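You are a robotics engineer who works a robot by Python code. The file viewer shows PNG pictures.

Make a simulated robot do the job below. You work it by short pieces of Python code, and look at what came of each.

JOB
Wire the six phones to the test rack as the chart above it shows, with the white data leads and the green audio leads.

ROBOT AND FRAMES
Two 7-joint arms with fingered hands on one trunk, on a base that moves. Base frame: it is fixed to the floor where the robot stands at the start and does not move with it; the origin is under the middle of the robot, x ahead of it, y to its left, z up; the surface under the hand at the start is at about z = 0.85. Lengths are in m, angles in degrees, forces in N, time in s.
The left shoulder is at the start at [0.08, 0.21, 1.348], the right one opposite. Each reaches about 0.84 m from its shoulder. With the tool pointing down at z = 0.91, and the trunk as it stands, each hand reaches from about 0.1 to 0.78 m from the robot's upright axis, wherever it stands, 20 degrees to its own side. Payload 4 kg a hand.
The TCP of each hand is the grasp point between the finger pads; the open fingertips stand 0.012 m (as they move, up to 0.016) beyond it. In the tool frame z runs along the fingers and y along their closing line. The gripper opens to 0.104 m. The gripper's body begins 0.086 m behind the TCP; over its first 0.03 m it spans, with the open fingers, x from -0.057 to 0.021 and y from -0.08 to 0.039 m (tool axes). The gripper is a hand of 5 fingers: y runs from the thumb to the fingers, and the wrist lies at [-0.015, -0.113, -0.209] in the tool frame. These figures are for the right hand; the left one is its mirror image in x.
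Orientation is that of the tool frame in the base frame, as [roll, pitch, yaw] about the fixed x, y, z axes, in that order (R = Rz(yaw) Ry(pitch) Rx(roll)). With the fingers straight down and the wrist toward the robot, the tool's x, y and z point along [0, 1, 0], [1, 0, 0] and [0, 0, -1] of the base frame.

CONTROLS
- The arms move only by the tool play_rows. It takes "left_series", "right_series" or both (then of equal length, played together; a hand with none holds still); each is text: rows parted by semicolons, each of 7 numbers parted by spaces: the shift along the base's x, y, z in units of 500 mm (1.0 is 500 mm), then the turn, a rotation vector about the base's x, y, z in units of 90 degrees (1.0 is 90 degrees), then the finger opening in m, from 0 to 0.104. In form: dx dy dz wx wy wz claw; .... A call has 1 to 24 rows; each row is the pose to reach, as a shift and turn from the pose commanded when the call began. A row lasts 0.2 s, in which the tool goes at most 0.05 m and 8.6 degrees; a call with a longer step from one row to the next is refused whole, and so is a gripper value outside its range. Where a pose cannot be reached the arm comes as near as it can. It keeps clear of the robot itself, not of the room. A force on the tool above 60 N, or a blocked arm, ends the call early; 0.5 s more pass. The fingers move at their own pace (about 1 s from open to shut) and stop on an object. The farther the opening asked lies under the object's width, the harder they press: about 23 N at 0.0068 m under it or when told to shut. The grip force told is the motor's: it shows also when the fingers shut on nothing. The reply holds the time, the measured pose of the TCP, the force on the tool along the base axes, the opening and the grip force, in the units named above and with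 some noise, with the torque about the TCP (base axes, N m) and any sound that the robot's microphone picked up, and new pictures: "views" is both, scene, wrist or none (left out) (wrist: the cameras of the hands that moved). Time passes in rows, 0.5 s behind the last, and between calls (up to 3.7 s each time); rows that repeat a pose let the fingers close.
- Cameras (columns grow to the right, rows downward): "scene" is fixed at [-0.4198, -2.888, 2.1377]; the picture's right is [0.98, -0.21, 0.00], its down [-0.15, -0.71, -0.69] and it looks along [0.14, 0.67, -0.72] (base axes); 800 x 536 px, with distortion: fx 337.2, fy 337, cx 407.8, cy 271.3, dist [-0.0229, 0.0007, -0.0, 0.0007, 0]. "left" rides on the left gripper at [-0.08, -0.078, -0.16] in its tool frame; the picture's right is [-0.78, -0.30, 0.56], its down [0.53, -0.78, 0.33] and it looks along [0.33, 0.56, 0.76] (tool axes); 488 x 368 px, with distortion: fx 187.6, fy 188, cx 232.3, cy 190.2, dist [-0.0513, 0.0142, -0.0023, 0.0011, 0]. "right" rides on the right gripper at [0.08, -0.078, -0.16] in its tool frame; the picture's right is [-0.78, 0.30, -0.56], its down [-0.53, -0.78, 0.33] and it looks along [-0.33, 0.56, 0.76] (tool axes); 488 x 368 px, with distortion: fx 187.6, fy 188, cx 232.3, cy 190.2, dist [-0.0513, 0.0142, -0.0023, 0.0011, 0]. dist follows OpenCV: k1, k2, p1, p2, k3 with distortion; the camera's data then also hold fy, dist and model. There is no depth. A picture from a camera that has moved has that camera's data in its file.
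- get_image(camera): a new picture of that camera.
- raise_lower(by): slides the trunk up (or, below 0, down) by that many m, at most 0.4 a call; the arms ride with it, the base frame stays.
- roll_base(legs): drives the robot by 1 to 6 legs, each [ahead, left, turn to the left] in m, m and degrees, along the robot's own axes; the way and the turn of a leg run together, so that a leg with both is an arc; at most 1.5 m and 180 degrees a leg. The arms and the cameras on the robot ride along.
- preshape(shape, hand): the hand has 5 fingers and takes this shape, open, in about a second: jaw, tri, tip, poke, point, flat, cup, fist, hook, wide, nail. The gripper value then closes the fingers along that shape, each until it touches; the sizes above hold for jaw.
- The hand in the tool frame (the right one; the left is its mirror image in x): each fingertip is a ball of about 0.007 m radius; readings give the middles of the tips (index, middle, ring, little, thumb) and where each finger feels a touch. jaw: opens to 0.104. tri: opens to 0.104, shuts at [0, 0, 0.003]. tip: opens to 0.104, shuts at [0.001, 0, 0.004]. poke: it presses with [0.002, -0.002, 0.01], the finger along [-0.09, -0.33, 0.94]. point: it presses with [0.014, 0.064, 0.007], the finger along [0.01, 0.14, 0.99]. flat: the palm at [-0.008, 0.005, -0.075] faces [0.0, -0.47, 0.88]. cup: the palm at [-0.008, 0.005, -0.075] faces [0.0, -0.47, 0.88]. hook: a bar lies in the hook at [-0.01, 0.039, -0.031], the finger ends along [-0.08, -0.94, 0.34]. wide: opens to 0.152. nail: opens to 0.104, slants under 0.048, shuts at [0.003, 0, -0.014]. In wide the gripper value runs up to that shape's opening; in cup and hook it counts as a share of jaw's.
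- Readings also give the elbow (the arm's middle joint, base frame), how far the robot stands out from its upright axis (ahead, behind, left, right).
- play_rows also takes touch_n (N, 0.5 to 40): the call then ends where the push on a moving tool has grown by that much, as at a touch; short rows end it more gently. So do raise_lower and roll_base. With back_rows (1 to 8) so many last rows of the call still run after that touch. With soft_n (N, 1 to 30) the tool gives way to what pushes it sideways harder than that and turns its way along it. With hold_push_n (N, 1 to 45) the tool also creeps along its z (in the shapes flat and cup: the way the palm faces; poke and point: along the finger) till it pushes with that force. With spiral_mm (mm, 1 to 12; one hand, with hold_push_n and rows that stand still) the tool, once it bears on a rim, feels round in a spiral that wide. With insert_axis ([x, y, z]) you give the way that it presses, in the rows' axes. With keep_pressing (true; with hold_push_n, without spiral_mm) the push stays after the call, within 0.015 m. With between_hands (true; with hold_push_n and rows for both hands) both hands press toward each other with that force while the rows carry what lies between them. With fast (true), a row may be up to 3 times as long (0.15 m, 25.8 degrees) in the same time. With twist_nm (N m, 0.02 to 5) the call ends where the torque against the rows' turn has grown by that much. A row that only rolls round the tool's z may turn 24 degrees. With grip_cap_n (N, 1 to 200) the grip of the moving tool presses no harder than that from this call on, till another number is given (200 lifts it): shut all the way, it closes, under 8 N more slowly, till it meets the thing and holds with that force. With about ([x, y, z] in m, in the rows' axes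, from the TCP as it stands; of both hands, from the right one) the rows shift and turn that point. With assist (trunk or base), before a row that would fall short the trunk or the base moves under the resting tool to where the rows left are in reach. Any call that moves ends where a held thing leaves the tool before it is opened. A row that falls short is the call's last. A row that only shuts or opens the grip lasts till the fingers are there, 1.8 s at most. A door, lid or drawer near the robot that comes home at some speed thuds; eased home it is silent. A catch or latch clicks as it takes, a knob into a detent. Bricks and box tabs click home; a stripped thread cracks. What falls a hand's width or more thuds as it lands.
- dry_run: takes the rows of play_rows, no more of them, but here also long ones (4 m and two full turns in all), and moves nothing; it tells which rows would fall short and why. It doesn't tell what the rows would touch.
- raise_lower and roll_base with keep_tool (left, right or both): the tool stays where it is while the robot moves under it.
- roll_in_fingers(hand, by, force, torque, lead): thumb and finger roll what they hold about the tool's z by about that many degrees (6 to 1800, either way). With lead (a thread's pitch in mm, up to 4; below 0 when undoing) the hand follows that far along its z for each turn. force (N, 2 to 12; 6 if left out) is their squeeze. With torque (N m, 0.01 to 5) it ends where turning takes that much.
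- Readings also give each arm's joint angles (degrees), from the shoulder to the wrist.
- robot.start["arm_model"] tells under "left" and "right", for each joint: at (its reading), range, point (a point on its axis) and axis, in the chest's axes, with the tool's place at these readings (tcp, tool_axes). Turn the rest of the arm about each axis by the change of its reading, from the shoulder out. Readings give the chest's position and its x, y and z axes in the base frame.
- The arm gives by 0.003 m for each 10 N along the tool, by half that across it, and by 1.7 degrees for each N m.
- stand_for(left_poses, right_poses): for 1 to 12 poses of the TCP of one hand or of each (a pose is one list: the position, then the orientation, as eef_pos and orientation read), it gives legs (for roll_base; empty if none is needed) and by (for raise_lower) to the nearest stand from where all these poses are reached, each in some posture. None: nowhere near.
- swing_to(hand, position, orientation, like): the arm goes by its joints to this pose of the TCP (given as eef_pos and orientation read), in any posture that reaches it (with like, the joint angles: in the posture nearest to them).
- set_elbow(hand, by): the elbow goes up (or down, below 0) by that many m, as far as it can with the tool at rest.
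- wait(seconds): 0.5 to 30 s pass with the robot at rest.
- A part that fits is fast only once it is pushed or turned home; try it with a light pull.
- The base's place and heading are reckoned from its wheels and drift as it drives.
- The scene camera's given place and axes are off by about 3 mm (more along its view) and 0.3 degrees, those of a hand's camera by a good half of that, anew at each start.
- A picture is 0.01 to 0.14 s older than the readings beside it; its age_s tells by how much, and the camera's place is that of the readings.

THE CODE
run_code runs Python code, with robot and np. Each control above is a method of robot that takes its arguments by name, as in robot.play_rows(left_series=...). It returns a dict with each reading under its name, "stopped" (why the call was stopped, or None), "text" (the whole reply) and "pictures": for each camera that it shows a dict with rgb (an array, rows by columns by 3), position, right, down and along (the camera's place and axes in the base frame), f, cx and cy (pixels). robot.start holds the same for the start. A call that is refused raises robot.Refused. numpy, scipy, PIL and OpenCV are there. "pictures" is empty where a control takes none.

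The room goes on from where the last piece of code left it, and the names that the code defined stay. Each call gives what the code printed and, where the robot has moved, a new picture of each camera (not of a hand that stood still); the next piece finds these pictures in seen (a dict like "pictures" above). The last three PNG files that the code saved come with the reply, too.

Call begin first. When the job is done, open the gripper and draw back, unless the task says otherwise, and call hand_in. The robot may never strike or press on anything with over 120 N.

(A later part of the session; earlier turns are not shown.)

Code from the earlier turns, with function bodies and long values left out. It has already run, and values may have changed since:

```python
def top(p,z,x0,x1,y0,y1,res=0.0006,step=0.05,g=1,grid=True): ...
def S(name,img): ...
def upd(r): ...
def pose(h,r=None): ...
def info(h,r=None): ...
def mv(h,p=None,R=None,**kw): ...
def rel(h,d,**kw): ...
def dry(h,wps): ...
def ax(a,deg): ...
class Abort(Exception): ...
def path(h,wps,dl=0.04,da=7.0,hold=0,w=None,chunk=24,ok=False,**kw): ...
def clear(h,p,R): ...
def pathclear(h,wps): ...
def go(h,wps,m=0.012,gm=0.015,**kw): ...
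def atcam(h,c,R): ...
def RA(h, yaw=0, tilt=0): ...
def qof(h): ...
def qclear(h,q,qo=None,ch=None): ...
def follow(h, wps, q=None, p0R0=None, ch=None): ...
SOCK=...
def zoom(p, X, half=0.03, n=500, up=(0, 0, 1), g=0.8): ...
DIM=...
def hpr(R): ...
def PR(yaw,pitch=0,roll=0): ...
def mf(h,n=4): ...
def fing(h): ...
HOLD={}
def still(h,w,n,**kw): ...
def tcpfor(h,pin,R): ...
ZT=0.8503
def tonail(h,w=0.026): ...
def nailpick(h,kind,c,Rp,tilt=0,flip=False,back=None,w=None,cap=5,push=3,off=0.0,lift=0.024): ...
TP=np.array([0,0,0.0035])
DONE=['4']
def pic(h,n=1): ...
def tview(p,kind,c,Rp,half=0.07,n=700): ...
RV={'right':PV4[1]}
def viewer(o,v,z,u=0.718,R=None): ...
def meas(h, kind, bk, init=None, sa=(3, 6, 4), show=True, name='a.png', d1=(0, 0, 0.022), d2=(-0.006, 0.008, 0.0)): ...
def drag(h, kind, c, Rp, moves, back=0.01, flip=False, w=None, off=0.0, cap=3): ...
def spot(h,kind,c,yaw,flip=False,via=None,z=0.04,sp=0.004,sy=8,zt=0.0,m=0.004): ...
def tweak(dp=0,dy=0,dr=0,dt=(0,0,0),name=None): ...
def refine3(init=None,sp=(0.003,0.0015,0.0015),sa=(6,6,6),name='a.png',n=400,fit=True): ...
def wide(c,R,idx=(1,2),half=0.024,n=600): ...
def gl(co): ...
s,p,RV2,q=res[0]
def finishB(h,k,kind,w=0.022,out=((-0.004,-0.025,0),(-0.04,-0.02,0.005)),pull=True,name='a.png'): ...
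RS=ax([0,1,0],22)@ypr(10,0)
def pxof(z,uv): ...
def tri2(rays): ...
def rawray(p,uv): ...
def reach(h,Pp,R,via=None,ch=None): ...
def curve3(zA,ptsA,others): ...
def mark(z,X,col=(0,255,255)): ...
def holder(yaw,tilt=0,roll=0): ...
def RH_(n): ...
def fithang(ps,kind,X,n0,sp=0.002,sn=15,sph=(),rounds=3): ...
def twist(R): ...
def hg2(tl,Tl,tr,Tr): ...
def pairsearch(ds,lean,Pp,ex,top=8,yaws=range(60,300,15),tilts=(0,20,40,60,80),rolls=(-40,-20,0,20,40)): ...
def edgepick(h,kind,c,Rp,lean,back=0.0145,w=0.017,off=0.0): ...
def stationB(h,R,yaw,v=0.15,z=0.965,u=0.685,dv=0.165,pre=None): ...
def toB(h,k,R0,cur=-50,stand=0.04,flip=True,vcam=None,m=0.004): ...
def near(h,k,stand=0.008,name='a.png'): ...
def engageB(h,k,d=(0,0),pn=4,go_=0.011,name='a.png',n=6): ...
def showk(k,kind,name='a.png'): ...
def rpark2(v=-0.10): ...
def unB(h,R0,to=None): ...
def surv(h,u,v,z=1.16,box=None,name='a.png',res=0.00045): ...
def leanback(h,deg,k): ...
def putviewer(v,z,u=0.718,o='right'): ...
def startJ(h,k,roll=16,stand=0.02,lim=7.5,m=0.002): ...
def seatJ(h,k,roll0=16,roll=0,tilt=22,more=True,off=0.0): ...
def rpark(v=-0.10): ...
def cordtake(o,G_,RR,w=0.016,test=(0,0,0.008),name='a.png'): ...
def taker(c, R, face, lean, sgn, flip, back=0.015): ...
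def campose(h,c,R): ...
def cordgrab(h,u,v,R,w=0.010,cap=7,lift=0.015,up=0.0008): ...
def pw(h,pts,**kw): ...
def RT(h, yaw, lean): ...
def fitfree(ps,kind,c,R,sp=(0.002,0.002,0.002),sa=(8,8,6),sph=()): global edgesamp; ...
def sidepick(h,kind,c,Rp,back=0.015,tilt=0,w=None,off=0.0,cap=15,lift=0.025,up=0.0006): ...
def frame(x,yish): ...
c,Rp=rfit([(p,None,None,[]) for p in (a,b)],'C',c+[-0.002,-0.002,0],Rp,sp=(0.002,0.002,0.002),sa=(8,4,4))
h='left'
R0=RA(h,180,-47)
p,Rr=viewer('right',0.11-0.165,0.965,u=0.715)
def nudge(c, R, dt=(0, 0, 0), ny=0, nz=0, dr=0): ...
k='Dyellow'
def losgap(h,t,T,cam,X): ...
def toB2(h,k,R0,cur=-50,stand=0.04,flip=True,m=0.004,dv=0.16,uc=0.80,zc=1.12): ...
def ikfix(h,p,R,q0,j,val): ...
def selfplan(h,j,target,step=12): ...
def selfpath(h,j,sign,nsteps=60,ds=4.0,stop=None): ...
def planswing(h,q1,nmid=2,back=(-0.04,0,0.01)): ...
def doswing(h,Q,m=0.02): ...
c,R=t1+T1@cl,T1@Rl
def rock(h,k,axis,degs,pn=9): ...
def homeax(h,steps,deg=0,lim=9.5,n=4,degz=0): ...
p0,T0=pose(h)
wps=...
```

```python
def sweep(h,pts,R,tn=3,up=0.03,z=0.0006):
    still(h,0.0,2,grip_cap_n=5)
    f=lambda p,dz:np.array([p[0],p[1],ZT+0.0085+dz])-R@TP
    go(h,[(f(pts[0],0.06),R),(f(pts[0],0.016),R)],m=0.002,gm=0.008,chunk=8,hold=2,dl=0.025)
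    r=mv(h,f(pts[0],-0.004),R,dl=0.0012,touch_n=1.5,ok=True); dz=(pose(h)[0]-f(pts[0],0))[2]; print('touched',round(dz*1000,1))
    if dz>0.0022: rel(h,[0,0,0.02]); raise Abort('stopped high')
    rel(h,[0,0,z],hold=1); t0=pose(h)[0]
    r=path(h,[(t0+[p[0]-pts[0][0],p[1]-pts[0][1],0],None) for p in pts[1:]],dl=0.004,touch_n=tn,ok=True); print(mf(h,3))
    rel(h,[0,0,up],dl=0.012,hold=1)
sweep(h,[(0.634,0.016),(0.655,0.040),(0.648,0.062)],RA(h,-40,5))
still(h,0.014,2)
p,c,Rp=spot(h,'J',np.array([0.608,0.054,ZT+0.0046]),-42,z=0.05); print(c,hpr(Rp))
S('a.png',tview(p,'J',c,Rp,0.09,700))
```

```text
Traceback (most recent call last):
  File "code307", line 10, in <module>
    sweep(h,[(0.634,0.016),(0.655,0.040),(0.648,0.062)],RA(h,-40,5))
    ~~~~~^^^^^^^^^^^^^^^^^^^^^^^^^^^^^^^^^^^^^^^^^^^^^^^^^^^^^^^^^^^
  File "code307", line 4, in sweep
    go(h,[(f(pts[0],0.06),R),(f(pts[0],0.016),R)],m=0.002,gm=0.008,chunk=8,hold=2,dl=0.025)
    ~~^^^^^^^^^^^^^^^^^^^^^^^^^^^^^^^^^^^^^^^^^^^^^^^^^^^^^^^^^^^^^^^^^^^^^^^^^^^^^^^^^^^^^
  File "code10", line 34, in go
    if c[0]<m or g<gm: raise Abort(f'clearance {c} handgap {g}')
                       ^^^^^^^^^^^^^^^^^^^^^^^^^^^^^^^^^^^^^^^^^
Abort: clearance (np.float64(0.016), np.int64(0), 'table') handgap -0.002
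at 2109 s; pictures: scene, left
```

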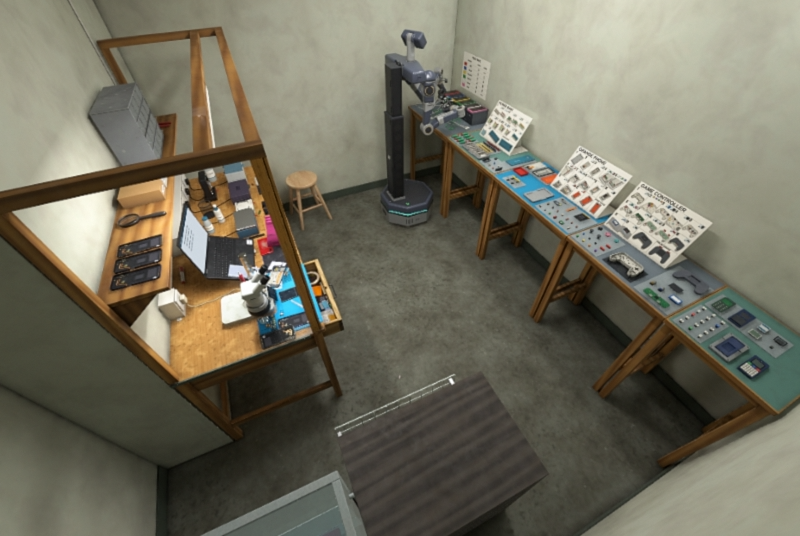

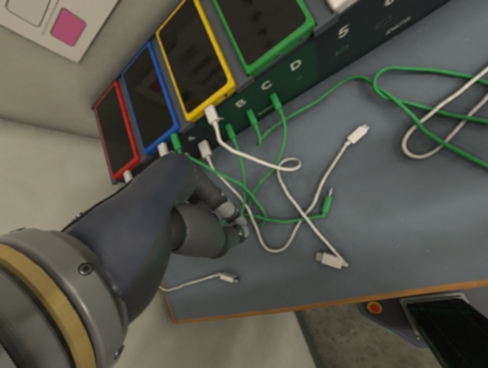

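```python
def rfar(v=-0.21,z=0.98,via=None,u=0.55):
    p0,T0=pose('right')
    go('right',(via or [])+[([0.53,min(p0[1],-0.10)-0.02,max(p0[2]-0.03,1.02)],RA('right',112,70)),([u,v,z],RA('right',112,30))],m=0.002,gm=0.0,chunk=8); info('right')
rfar()
sweep(h,[(0.634,0.016),(0.655,0.040),(0.648,0.062)],RA(h,-40,5))
still(h,0.014,2)
p,c,Rp=spot(h,'J',np.array([0.608,0.054,ZT+0.0046]),-42,z=0.05); print(c,hpr(Rp))
S('a.png',tview(p,'J',c,Rp,0.09,700))
```

```text
right p [ 0.5503 -0.2116  0.9808] x [-0.33  0.8   0.5 ] z [-0.19  0.46 -0.86] F [-1.1  0.  -0.8] T [0.01 0.01 0.01] w 0.0174 g 0.1 
   q [18.8, 5.3, -7.1, 119.8, 43.6, -100.1, -6.3] elb [ 0.257 -0.315  0.966] stop None
STOPPED stopped in row 15 (left hand): the force on the tool changed by as much as was asked; the commanded pose now lies on the row's line, as far along as the tool got
touched 1.2
[ 0.04 -0.03 -0.24]
J front [605.7  53.9 854.9] ypr [-38.6   0.1   0.1] n [49] rms [0.12] sd [0.4 0.3 0.6 1.4 1.4 1. ] 
[0.6057 0.0539 0.8549] [-38.6   0.1   0.1]
at 2130 s; pictures: scene, right, left, a.png
```

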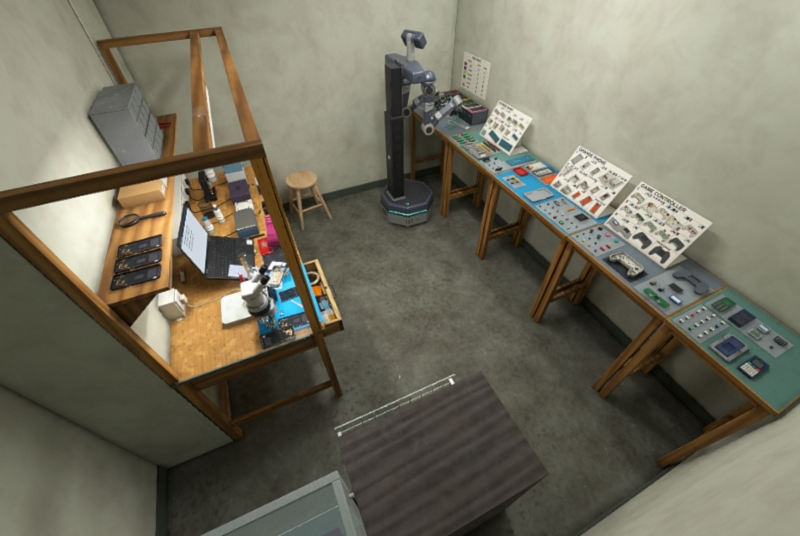

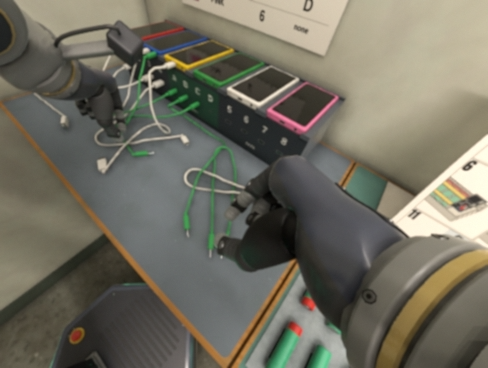

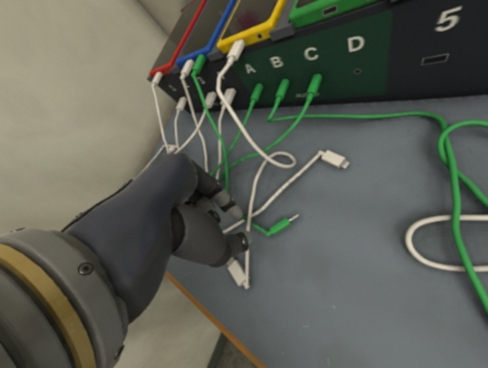

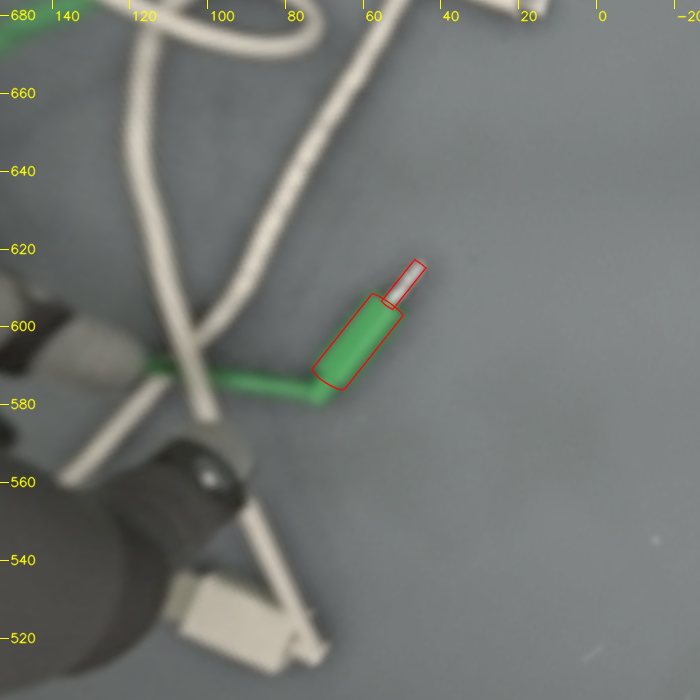

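```python
c2,R2=drag(h,'J',c,Rp,[(-0.008,-0.018,-20),(-0.014,-0.042,-42)],back=0.010,w=0.014)
tonail(h,0.020)
p,c,Rp=spot(h,'J',c2,hpr(R2)[0],sp=0.006,sy=15); print(c,hpr(Rp)); info(h)
S('a.png',tview(p,'J',c,Rp,0.08,600))
```

```text
STOPPED stopped in row 12 (left hand): the force on the tool changed by as much as was asked; the commanded pose now lies on the row's line, as far along as the tool got
down: z 0.8622 dz -0.1 dxy [-0.3 -1.1] F [ 0.11 -0.44  0.99]
  w 0.0149 g 0.0 idx [ 0.  14.   4.1] th [ -0.4 -14.1   3.5] touch [[-0.003, 0.016, 0.0126], None, None, None, [-0.0031, -0.018, 0.0125]]
  w 0.0026 g 3.1 idx [-0.6  8.5  3.9] th [ 0.1 -9.3  2.5] touch [[-0.001, 0.0041, 0.0056], None, None, None, [-0.0008, -0.0049, 0.0059]]
  w 0.0015 g 2.9 idx [-0.6  8.5  3.9] th [-0.2 -8.2  2.8] touch [[-0.0011, 0.0041, 0.0052], None, None, None, [-0.0007, -0.004, 0.0069]]
[-0.04 -0.42  1.09]
J front [583.6   7.5 854.9] ypr [-90.1   0.   -0.2] n [55] rms [0.11] sd [0.3 0.3 0.6 1.4 1.4 0.9] 
[0.5836 0.0075 0.8549] [-90.1   0.   -0.2]
left p [0.5809 0.0462 0.8829] x [-0.17  0.99 -0.  ] z [-0. -0. -1.] F [ 1.1 -0.7 -0.2] T [ 0.03 -0.03 -0.03] w 0.0201 g 0.0 
   q [-86.2, -15.8, 59.3, 116.8, -10.0, -79.9, 40.8] elb [0.232 0.2   0.981] stop None
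at 2150 s; pictures: scene, left, a.png
```

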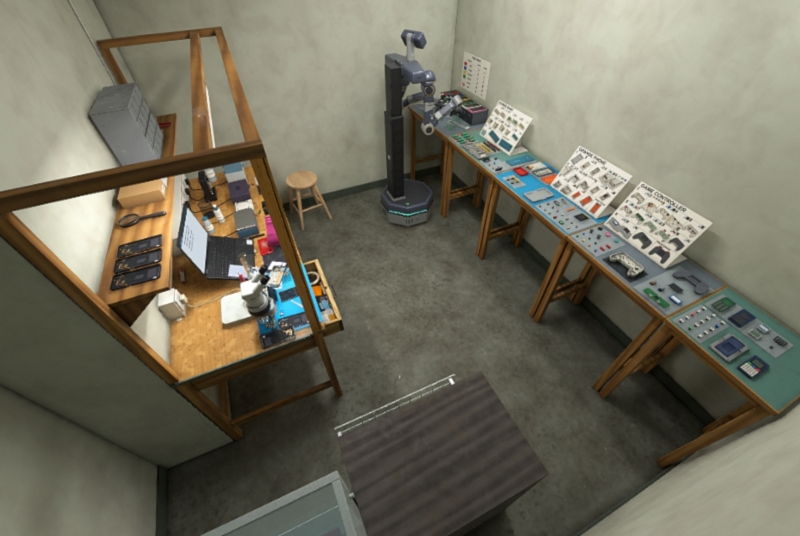

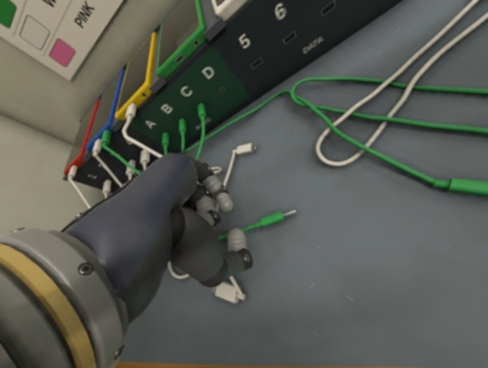

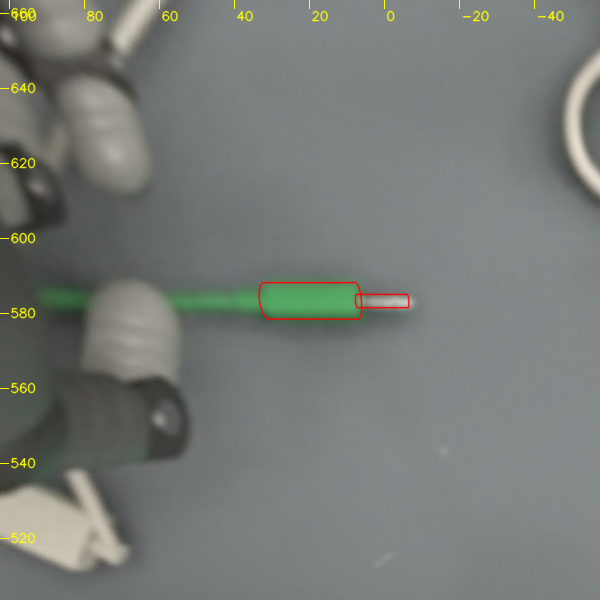

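```python
nailpick(h,'J',c,Rp,back=0.017)
still(h,0,2,grip_cap_n=8); fing(h)
k='Ayellow'; v=0.075
R1=RA(h,-75,0); R2=RA(h,-40,2); R3=RA(h,0,6)
wp=[(tcpfor(h,[0.59,0.03,0.93],R1),R1),(tcpfor(h,[0.63,0.035,0.975],R2),R2),(tcpfor(h,[0.695,v,0.978],R3),R3)]
print(follow(h,wp))
go(h,wp,m=0.004,gm=0.01,dl=0.015,da=5,chunk=8,hold=1); fing(h); info(h); print(mf(h,3))
```

```text
STOPPED stopped in row 11 (left hand): the force on the tool changed by as much as was asked; the commanded pose now lies on the row's line, as far along as the tool got
touch at [ 0.3  0.7 -0.8]
None [ 0.1  0.4 -0.3] [0.71, 0.2, 3.28]
  w 0.0193 g 0.1 idx [ -3.1  16.9 -14.5] th [ -2.2 -16.7 -15.1] touch [[-0.0054, 0.0129, -0.0069], None, None, None, None]
None [-0.4 -0.6 -1.2] [0.78, 0.18, 2.22]
  w 0.0065 g 5.1 idx [ -4.3   8.  -14.8] th [ -2.4 -12.4 -15.6] touch [[-0.0043, 0.0067, -0.0102], None, None, None, [-0.0033, -0.0065, -0.0138]]
  w 0.0055 g 5.2 idx [ -3.6   7.  -14.2] th [ -2.3 -11.9 -16.5] touch [[-0.0031, 0.0039, -0.0143], None, None, None, [-0.0022, -0.0059, -0.0147]]
  w 0.0035 g 8.3 idx [ -4.6   6.8 -14. ] th [ -2.1 -12.  -14.5] touch [[-0.0028, 0.0032, -0.0132], None, None, None, [-0.0025, -0.0057, -0.0126]]
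(array([-53.6565,  52.1136,  60.032 ,  78.9025, -81.0131, -93.2075,  78.1947]), np.float64(19.323293219781206))
  w 0.0035 g 9.1 idx [ -4.6   6.8 -14. ] th [ -2.1 -11.  -15.4] touch [[-0.003, 0.0032, -0.0131], None, None, None, [-0.0034, -0.0064, -0.0127]]
left p [0.6931 0.0749 0.9658] x [-1.  -0.  -0.1] z [ 0.1   0.01 -1.  ] F [ 0.3 -1.2  0.4] T [ 0.01 -0.02  0.01] w 0.0035 g 9.1 
   q [-52.7, 50.9, 56.8, 79.1, -79.5, -95.7, 78.4] elb [ 0.376 -0.083  1.072] stop None
[-0.32  0.01 -0.14]
at 2166 s; pictures: scene, left
```

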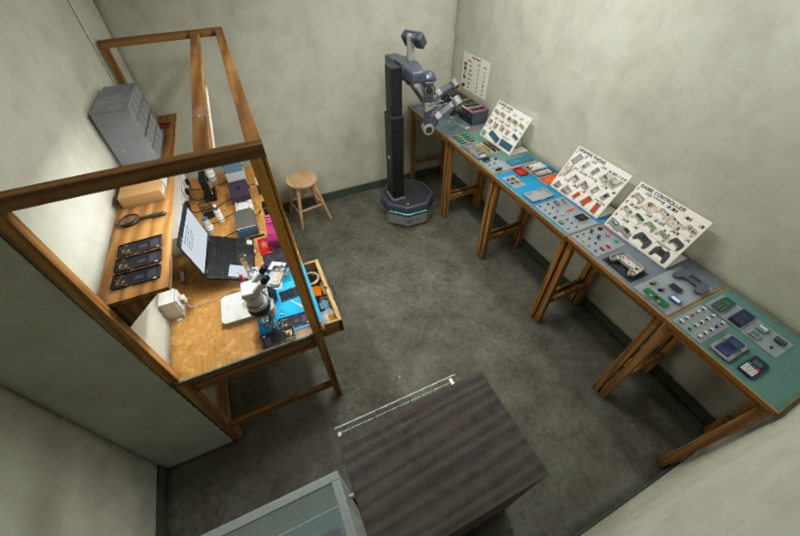

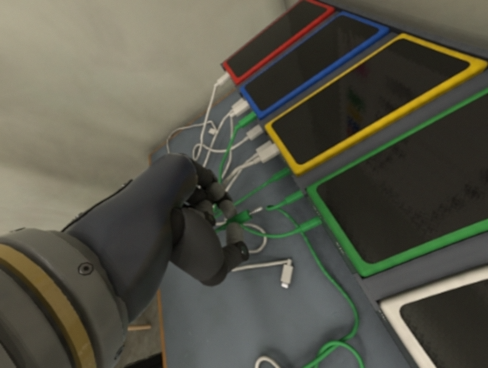

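```python
still('right',0.002,2)
def toviewer(v,z,u=0.718):
    p,Rr=viewer('right',v,z,u); p0,T0=pose('right')
    wp=[(np.array([0.56,min(p0[1]+0.06,p[1]-0.09),max(z+0.04,1.0)]),RA('right',108,75))] if T0[2,2]<-0.3 else []
    go('right',wp+[(p+[-0.03,-0.06,0.02],Rr),(p,Rr)],m=0.002,gm=0.008,chunk=8,hold=2); print('arms',np.round(qclear('right',qof('right')),3))
toviewer(v-0.185,0.972)
meas(h,'J',0.018,sa=(1,8,8))
```

```text
arms [0.014 0.029]
locate left 0 80 shift [ 0.16 -0.35 -0.07] rot [0.07 0.05 0.12] med 0.19
locate right 4 0 shift [0.29 0.06 0.26] rot [0.11 0.08 0.03] med 0.53
J tip [727.9  71.9 977.5] hpr [-3.8  3.   0.6] sd [0.1  0.17 0.09 0.89 0.42 0.63] noise [4.7, 3.0] {}
  rel. to pinch (mm) [17.5  0.6 -3. ] in hand [-3.8 -2.6 -0.1] cam-read [ 0.1 -0.2 -0.2]
at 2176 s; pictures: scene, right, a.png
```

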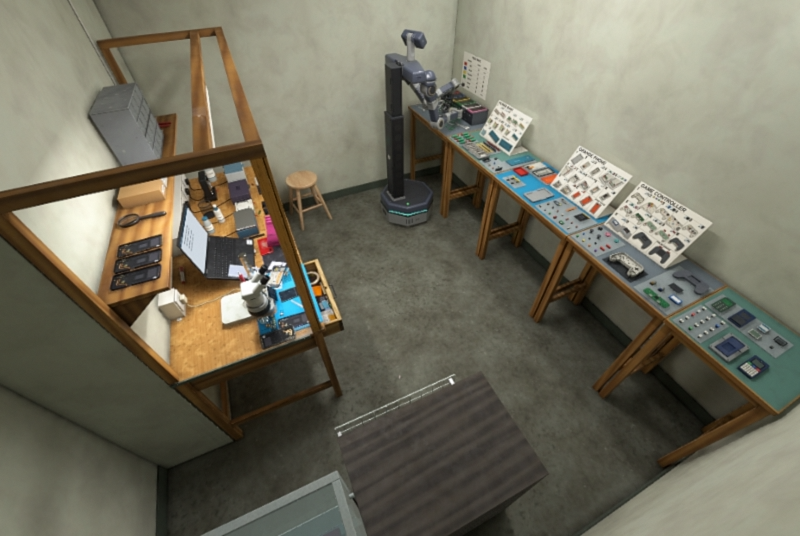

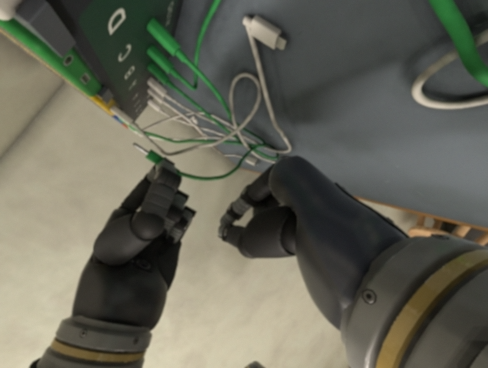

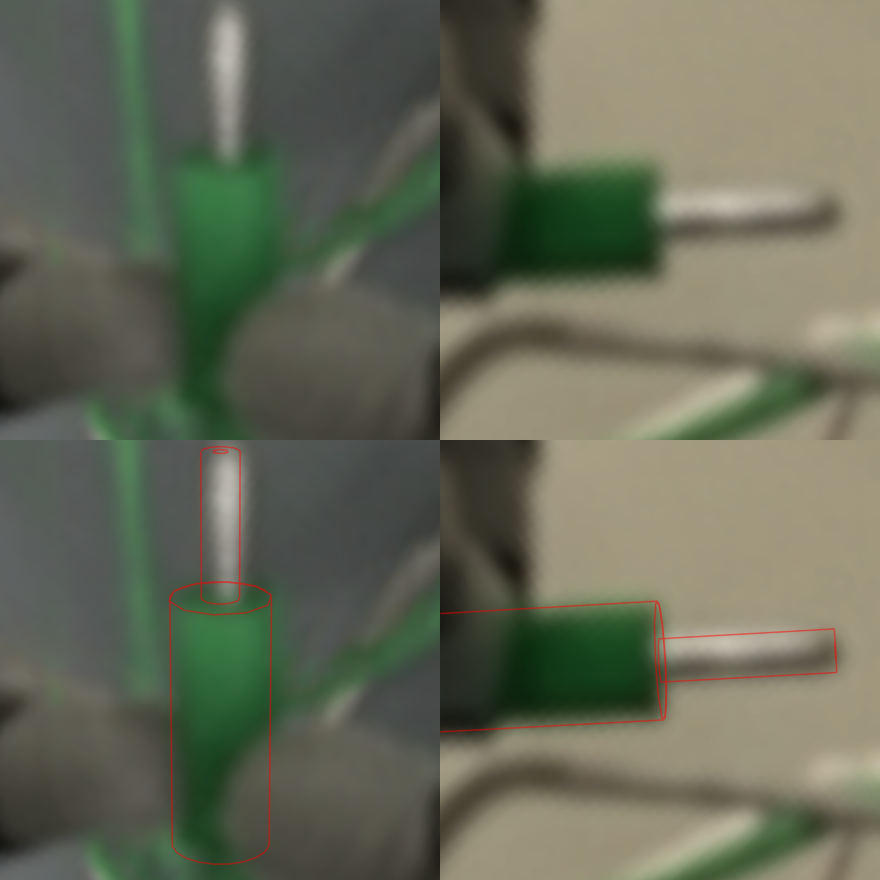

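```python
tweak(dt=(0,-0.7,0))
kind_,cl,Rl=HOLD[h]; Tg=PR(0.1,0,27)@Rl.T; tipl=cl+Rl[:,0]*DIM['J']['l']
for st in (0.02,-0.008):
    tg=SOCK[k]-[st,0,0]-Tg@tipl; print(st,clear(h,tg,Tg),hg2(tg,Tg,*pose('right')),follow(h,[(tg,Tg)]))
print(dry(h,[(tg,Tg)])[:100])
```

```text
0.02 (np.float64(0.036), np.int64(5), 'rack') (np.float64(0.033774372777235315), np.int64(10), np.int64(3)) (array([-44.5448,  49.2869,  49.063 ,  54.46  , -98.7405, -97.2906,  96.5813]), np.float64(17.709367167024695))
-0.008 (np.float64(0.008), np.int64(3), 'rack') (np.float64(0.03503132877349535), np.int64(12), np.int64(12)) (array([-38.9905,  53.8668,  47.4837,  44.8605, -99.9306, -96.7366, 100.0457]), np.float64(18.263355590087272))
every row is in reach
left fingertips at the last pose, as now bent (base frame): [[0.703, 0.27, 0.9
at 2176 s; pictures: scene
```

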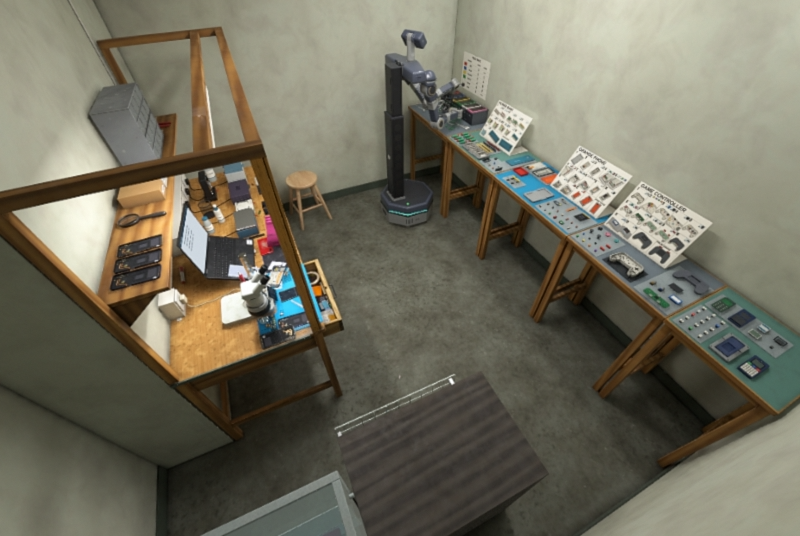

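```python
for kk in ('Ayellow','Dgreen','Agreen','Dwhite','Awhite','Dpink'): SOCK[kk]=SOCK[kk]+[0,0,0.0004]
D=startJ(h,k,roll=27); info(h)
```

```text
tip error [ 0.9  0.4 -0.5] hpr [-0.2 -0.1 -0.1] hand [ 2.2  3.9 26.7] own shift [(np.float64(0.3), np.float64(-0.5), 0.92), (np.float64(-0.2), np.float64(-0.4), 0.92)]
tip error [ 0.3 -0.2 -0.3] hpr [-0.3 -0.1 -0.1] hand [ 2.1  3.9 26.7] own shift [(np.float64(0.2), np.float64(-0.5), 0.91), (np.float64(-0.3), np.float64(-0.4), 0.92)]
  w 0.0038 g 8.3 idx [ -4.6   6.8 -14. ] th [ -2.6 -11.8 -14.8] touch [[-0.0033, 0.0017, -0.0113], None, None, None, [-0.0037, -0.0065, -0.0127]]
before [-4.4  0.3  0.1]
STOPPED stopped in row 13 (left hand): the force on the tool changed by as much as was asked; the commanded pose now lies on the row's line, as far along as the tool got
touch [4.2 0.3 0.8] {}
push [ 5.  -0.1  0.1] [-2.2 -0.  -0.4] {}
  w 0.004 g 7.9 idx [ -4.6   6.8 -14. ] th [ -1.9 -12.5 -15.2] touch [[-0.0033, 0.0019, -0.0124], None, None, None, [-0.0019, -0.0061, -0.0142]]
4.5 None [5.6 0.1 0.5] [-3.2 -0.3 -0.2] {}
5.5 None [ 6.9 -0.3  0.6] [-3.   0.1 -0. ] {}
  w 0.0038 g 7.9 idx [ -4.6   6.8 -14. ] th [ -1.9 -12.5 -15.2] touch [[-0.0021, 0.0015, -0.0122], None, None, None, [-0.0022, -0.0064, -0.0142]]
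depth [ 6.9 -0.3  0.6] (np.float64(0.011), np.int64(3), 'rack')
left p [0.7405 0.1123 0.9547] x [-1.   -0.04 -0.07] z [ 0.04  0.45 -0.89] F [-1.9 -0.7 -0.3] T [ 0.03 -0.02  0.  ] w 0.0038 g 7.9 
   q [-40.3, 53.3, 47.9, 47.2, -100.0, -96.8, 98.6] elb [ 0.421 -0.054  1.075] stop None
at 2188 s; pictures: scene, left, a.png
```

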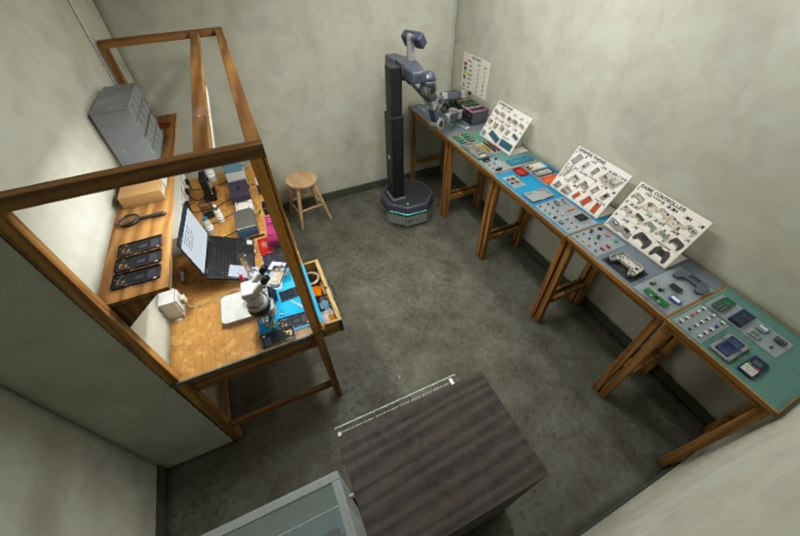

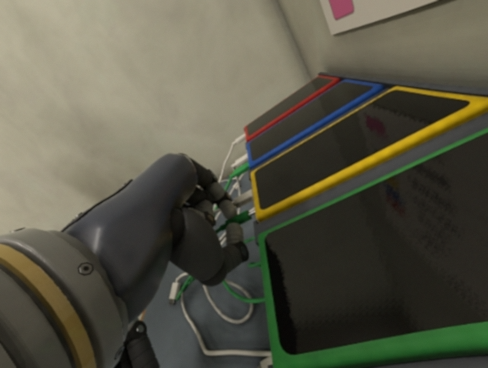

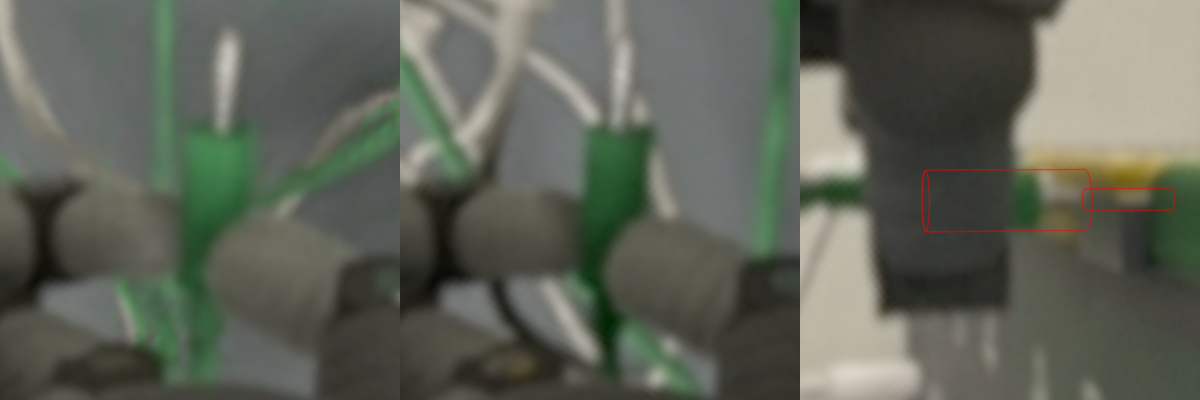

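```python
ok=seatJ(h,k,roll0=27,roll=30,tilt=22); print(ok); info(h)
```

```text
6 None [ 8.3 -0.1  0.3] [-2.9  0.1 -0.4] {}
  w 0.0038 g 7.6 idx [ -4.6   6.8 -14. ] th [ -1.9 -12.5 -15.2] touch [[-0.0035, 0.0024, -0.0123], None, None, None, [-0.0023, -0.0057, -0.0136]]
F [-2.33  0.07 -0.66]
  w 0.0148 g 0.0 idx [ -3.   14.7 -13.7] th [ -2.8 -14.1 -15.7] touch None
hand error [ 0.3  0.1 -0.3]
  w 0.0055 g 5.0 idx [-0.5  8.8  3.3] th [  0.1 -10.3   3.1] touch [[-0.0008, 0.0039, 0.004], None, None, None, [0.0002, -0.005, 0.0025]]
  w 0.0049 g 22.9 idx [-0.5  8.8  3.3] th [-0.4 -8.9  2.4] touch [[-0.001, 0.0046, 0.0036], None, None, None, [0.0001, -0.0043, 0.0037]]
7 None [0.7 0.1 0.9] [-4.6 -0.9  0.1] {}
11 None [ 1.1 -1.4  0.6] [-8.3 -0.4  0.2] {}
13 None [ 1.7 -1.2  0.6] [-11.   -1.2   0.3] {}
14 None [ 2.5 -0.4  0.2] [-12.8  -1.1   0.8] {}
15 None [ 3.7 -0.8  0.8] [-13.   -1.8   0.4] {}
16 None [ 8.  -2.   0.7] [-9.8 -1.6  0.1] {'heard': 'snap'}
  w 0.0039 g 22.8 idx [-1.1  8.6  4.1] th [-1.  -8.5  2.8] touch [[-0.0003, 0.0045, 0.0033], None, None, None, [-0.0005, -0.0037, 0.0036]]
pull [-3.9  1.  -0.8] [-0.6 -1.7  0. ] {}
{}
['4', '3', '1', 'Dblue', 'Dred', 'A', 'B', 'C', 'Ablue', 'Dyellow', 'Ayellow']
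True
left p [0.7069 0.0828 1.0083] x [-0.93  0.18 -0.32] z [ 0.37  0.46 -0.8 ] F [0.1 0.1 0.1] T [-0.   -0.01  0.01] w 0.0204 g 0.1 
   q [-57.4, 37.6, 42.4, 77.3, -95.1, -92.1, 94.6] elb [ 0.336 -0.044  1.02 ] stop None
at 2219 s; pictures: scene, left, a.png
```

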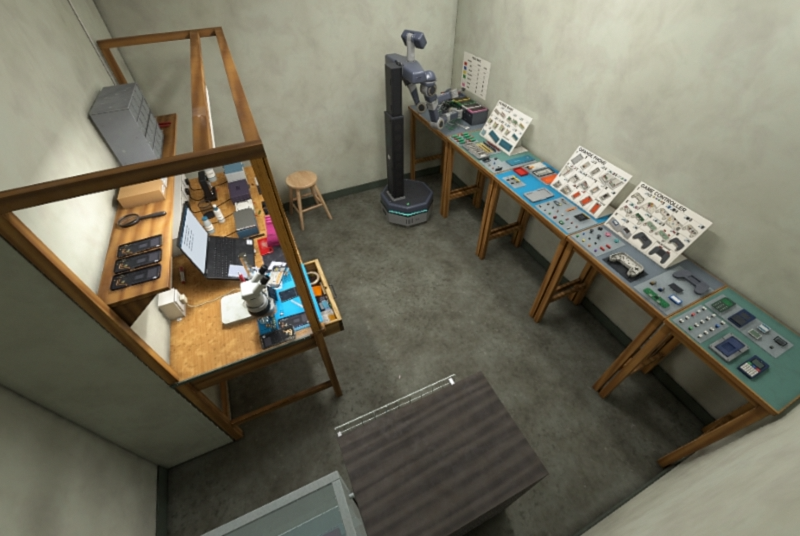

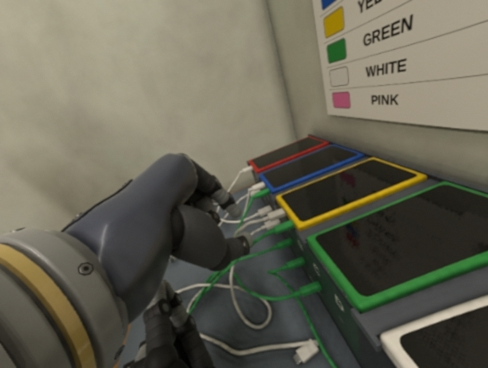

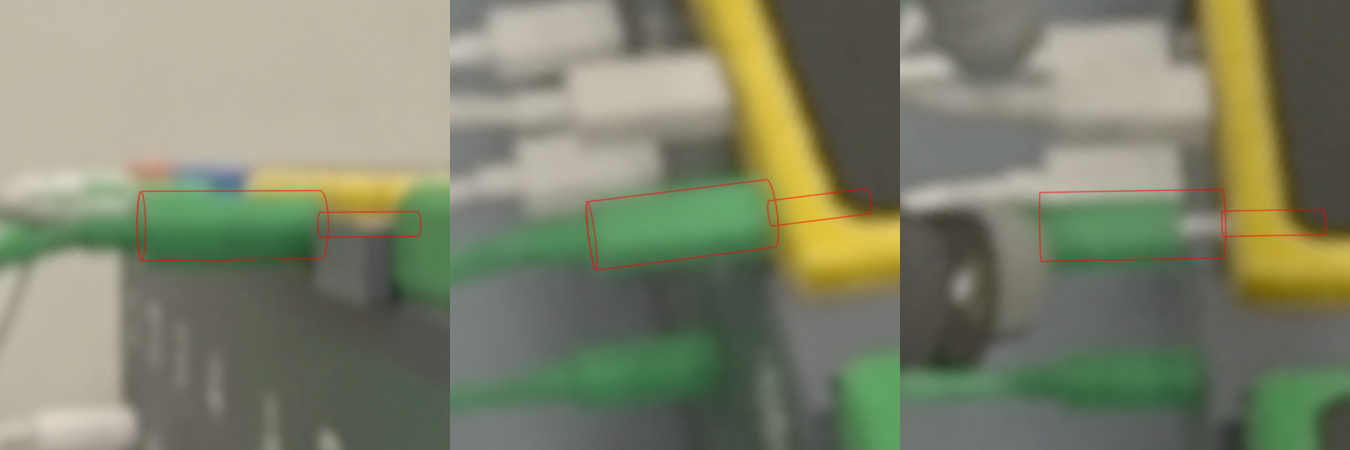

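```python
p0,T0=pose('right'); go('right',[(p0+[-0.04,-0.07,0.02],T0)],gm=0.0,m=0.002)
rfar(v=-0.19,z=0.99,u=0.58)
go('left',[([0.65,0.09,1.03],RA('left',-40,5))],chunk=6,m=0.004,gm=0.008)
a=surv('left',0.61,0.06,box=(0.44,0.78,-0.14,0.32),name='a.png'); info('left')
RSr=ax([0,0,1],0)@np.diag([1,-1,1])@RS@np.diag([-1,1,1]); pr_,_=atcam('right',[0.61,-0.13,1.155],RSr); print(pr_,reach('right',pr_,RSr),clear('right',pr_,RSr))
go('right',[(pr_,RSr)],m=0.003,chunk=6,hold=2); b=pic('right',2)
S('b.png',top(b,ZT+0.005,0.44,0.78,-0.32,0.14,0.00045,0.02,g=0.8,grid=False))
```

```text
right p [ 0.5798 -0.1909  0.9903] x [-0.33  0.8   0.5 ] z [-0.19  0.46 -0.87] F [ 0.2 -0.   0. ] T [-0.04 -0.01 -0.03] w 0.0 g 7.0 
   q [12.8, 11.5, -7.8, 115.8, 40.8, -97.8, -0.5] elb [ 0.289 -0.322  0.969] stop None
left p [0.6084 0.1507 0.9894] x [-0.16  0.98  0.07] z [-0.37  0.   -0.93] F [ 0.1 -0.3 -0.5] T [0.01 0.02 0.03] w 0.0204 g 0.2 
   q [-36.7, 46.1, 59.1, 106.5, -42.1, -108.3, -31.8] elb [ 0.411 -0.029  1.05 ] stop None
[ 0.6073 -0.2211  0.9853] (array([  27.,   51.,  -63.,  102.,   36., -114.,   56.]), 1, 0, array([ 0.446, -0.436,  1.071])) (np.float64(0.057), np.int64(5), 'sign')
at 2233 s; pictures: scene, right, left, a.png, b.png
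```

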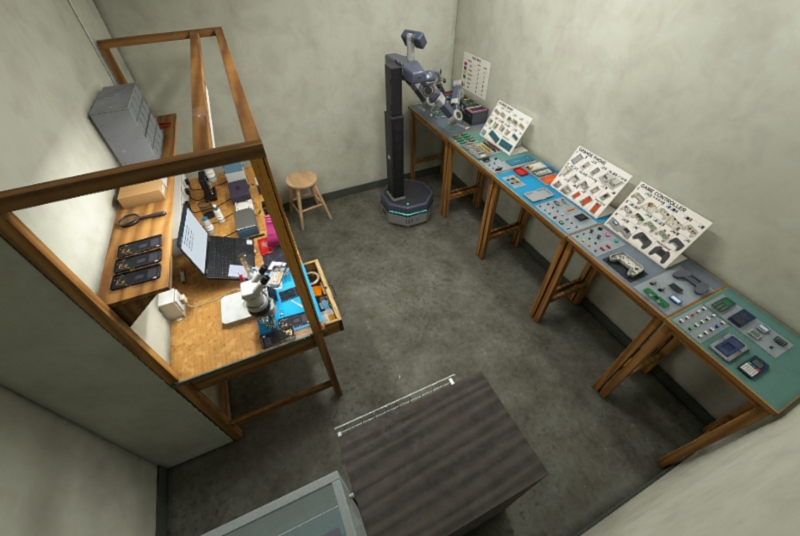

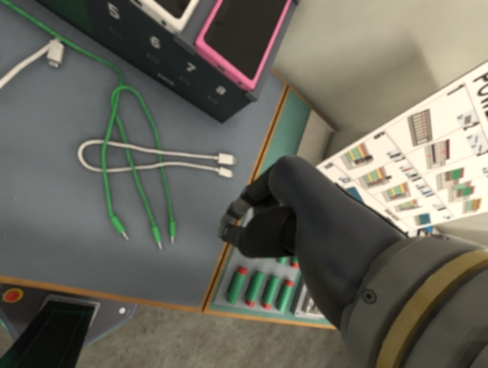

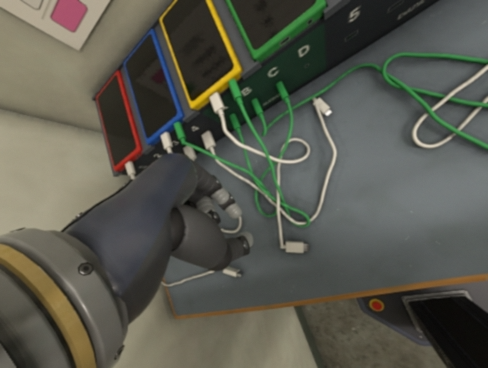

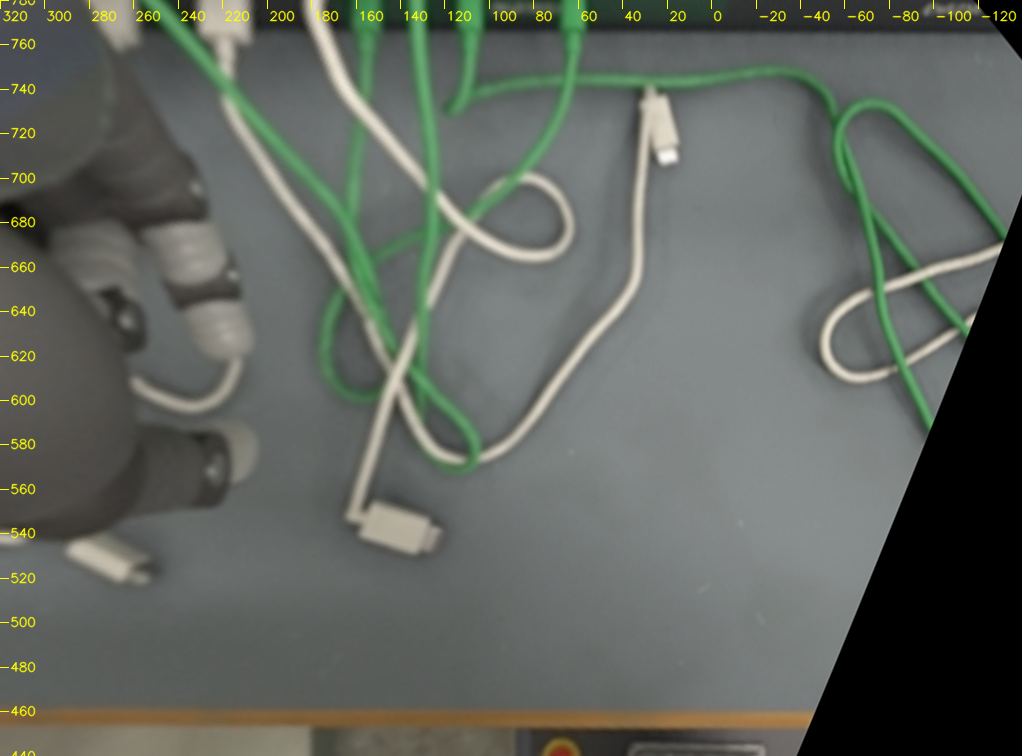

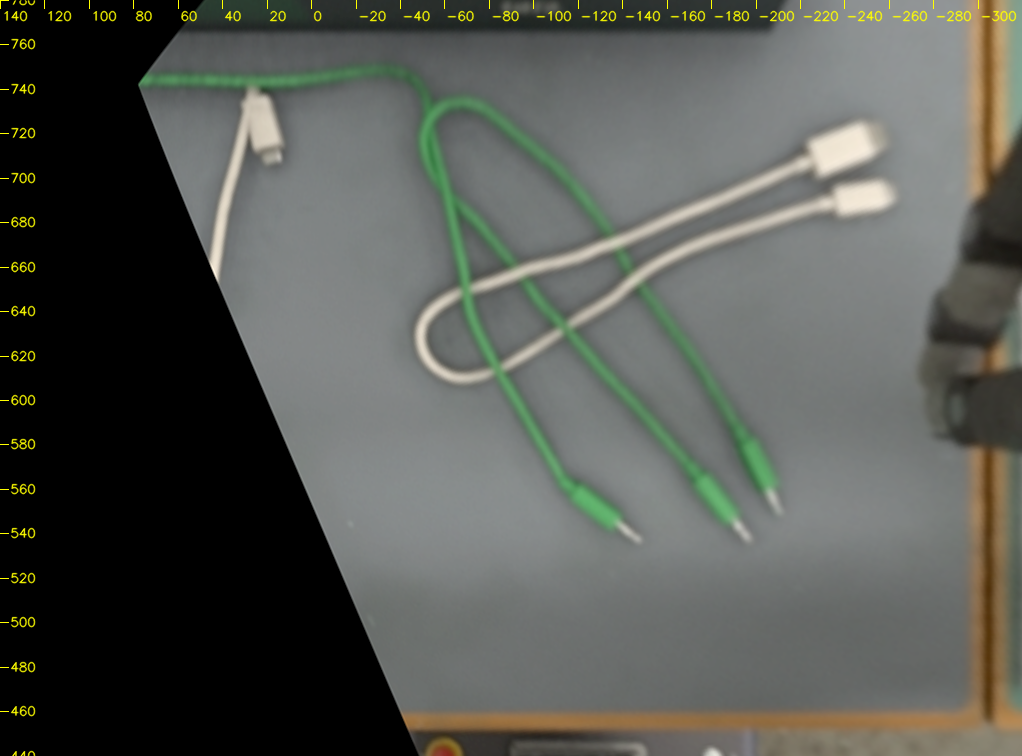

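```python
rfar(v=-0.21,z=0.98)
sweep(h,[(0.622,0.076),(0.60,0.03),(0.56,-0.01),(0.505,-0.025)],RA(h,-70,0),tn=2.5)
still(h,0.018,2)
a=surv('left',0.60,0.0,box=(0.44,0.78,-0.18,0.26),name='a.png'); info('left')
```

```text
right p [ 0.5501 -0.2098  0.9796] x [-0.32  0.8   0.5 ] z [-0.19  0.47 -0.86] F [-0.7 -0.5  0. ] T [-0.02 -0.02 -0.02] w 0.0 g 7.2 
   q [71.0, 10.5, -64.3, 120.0, 48.8, -93.5, -0.1] elb [ 0.249 -0.359  0.97 ] stop None
STOPPED stopped in row 16 (left hand): the force on the tool changed by as much as was asked; the commanded pose now lies on the row's line, as far along as the tool got
touched -0.1
STOPPED stopped in row 22 (left hand): the force on the tool changed by as much as was asked; the commanded pose now lies on the row's line, as far along as the tool got
[0.15 0.69 1.17]
left p [0.5985 0.0903 0.9897] x [-0.16  0.99  0.06] z [-0.37 -0.   -0.93] F [0.  0.1 1.3] T [ 0.03 -0.03  0.02] w 0.0193 g 0.1 
   q [-58.1, 68.9, 84.1, 109.0, -64.8, -87.7, -38.0] elb [ 0.384 -0.141  1.16 ] stop None
at 2256 s; pictures: scene, right, left, a.png
```

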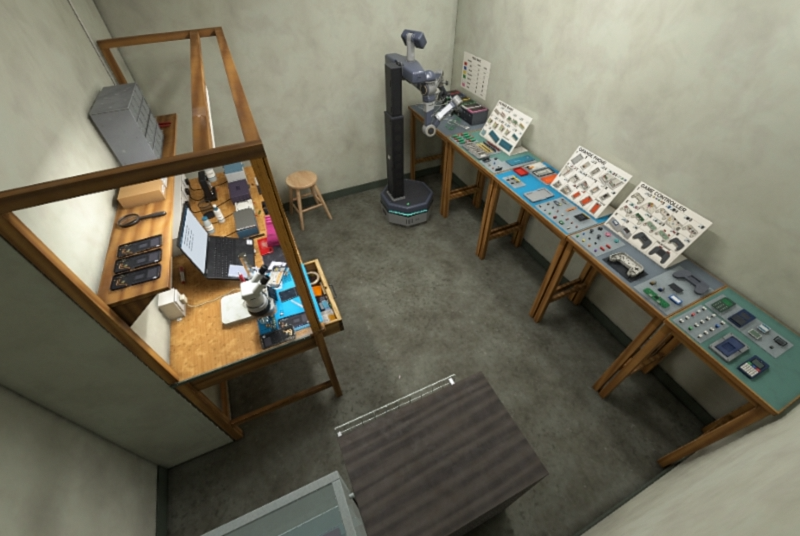

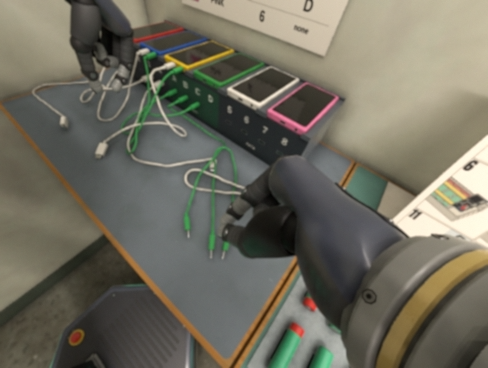

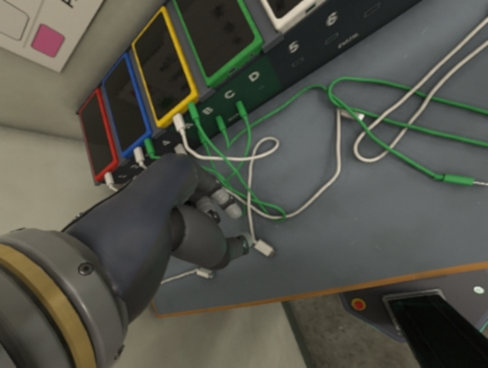

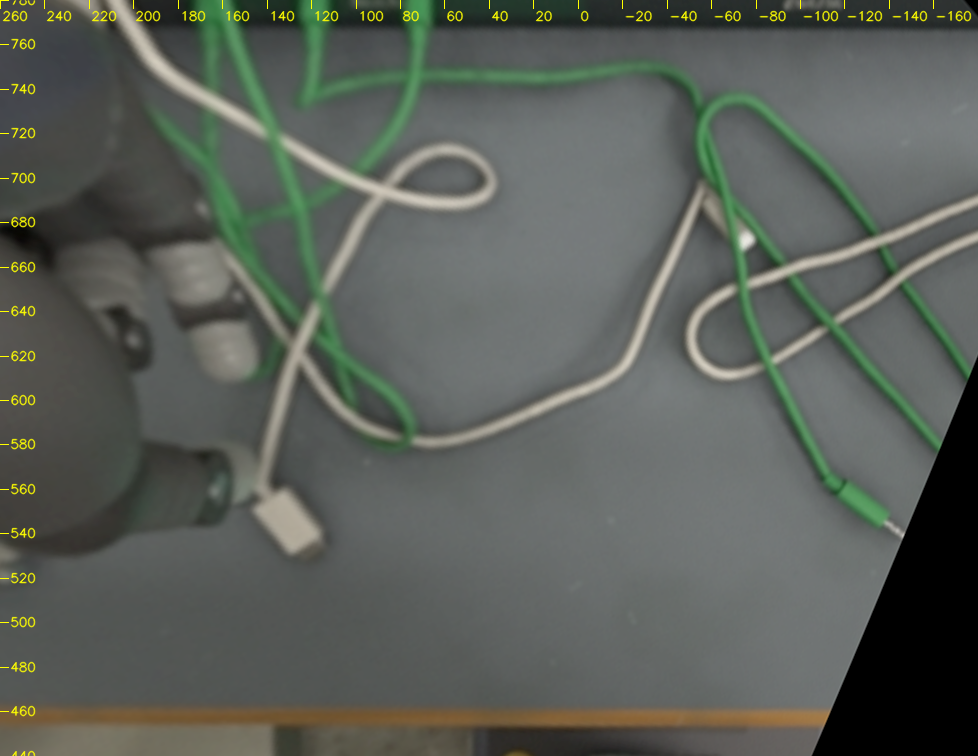

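```python
go(h,[([0.60,0.09,0.96],RA(h,-75,10))],chunk=6,m=0.004)
r=upd(robot.set_elbow(hand='left',by=-0.10)); info(h)
go('right',[([0.60,-0.12,0.925],RA('right',110,35))],chunk=6,hold=2,m=0.004); info('right')
a=pic('left',3); b=pic('right',3); X=np.array([0.665,-0.045,ZT+0.005])
z1=zoom(a,X,0.06,700,up=(1,0,0)); z2=zoom(b,X,0.06,700,up=(1,0,0))
S('a.png',np.hstack([z1['rgb'],z2['rgb']])); print(a['position'],b['position'])
```

```text
left p [0.599  0.0907 0.9594] x [-0.26  0.95 -0.17] z [ 0.04 -0.16 -0.99] F [ 0.3  0.3 -0.1] T [-0.01  0.01  0.02] w 0.0193 g 0.0 
   q [-75.5, 39.4, 96.4, 124.8, -19.8, -82.1, -20.4] elb [ 0.284 -0.083  1.035] stop None
right p [ 0.6018 -0.12    0.926 ] x [-0.28  0.77  0.58] z [-0.2   0.54 -0.82] F [ 0.3 -1.   0.5] T [ 0.04 -0.02  0.05] w 0.0 g 7.1 
   q [52.1, 13.9, -67.0, 103.9, 44.1, -70.0, 9.7] elb [ 0.278 -0.373  0.974] stop None
[0.5386 0.0221 1.1285] [ 0.5388 -0.1708  1.1012]
at 2260 s; pictures: scene, right, left, a.png
```

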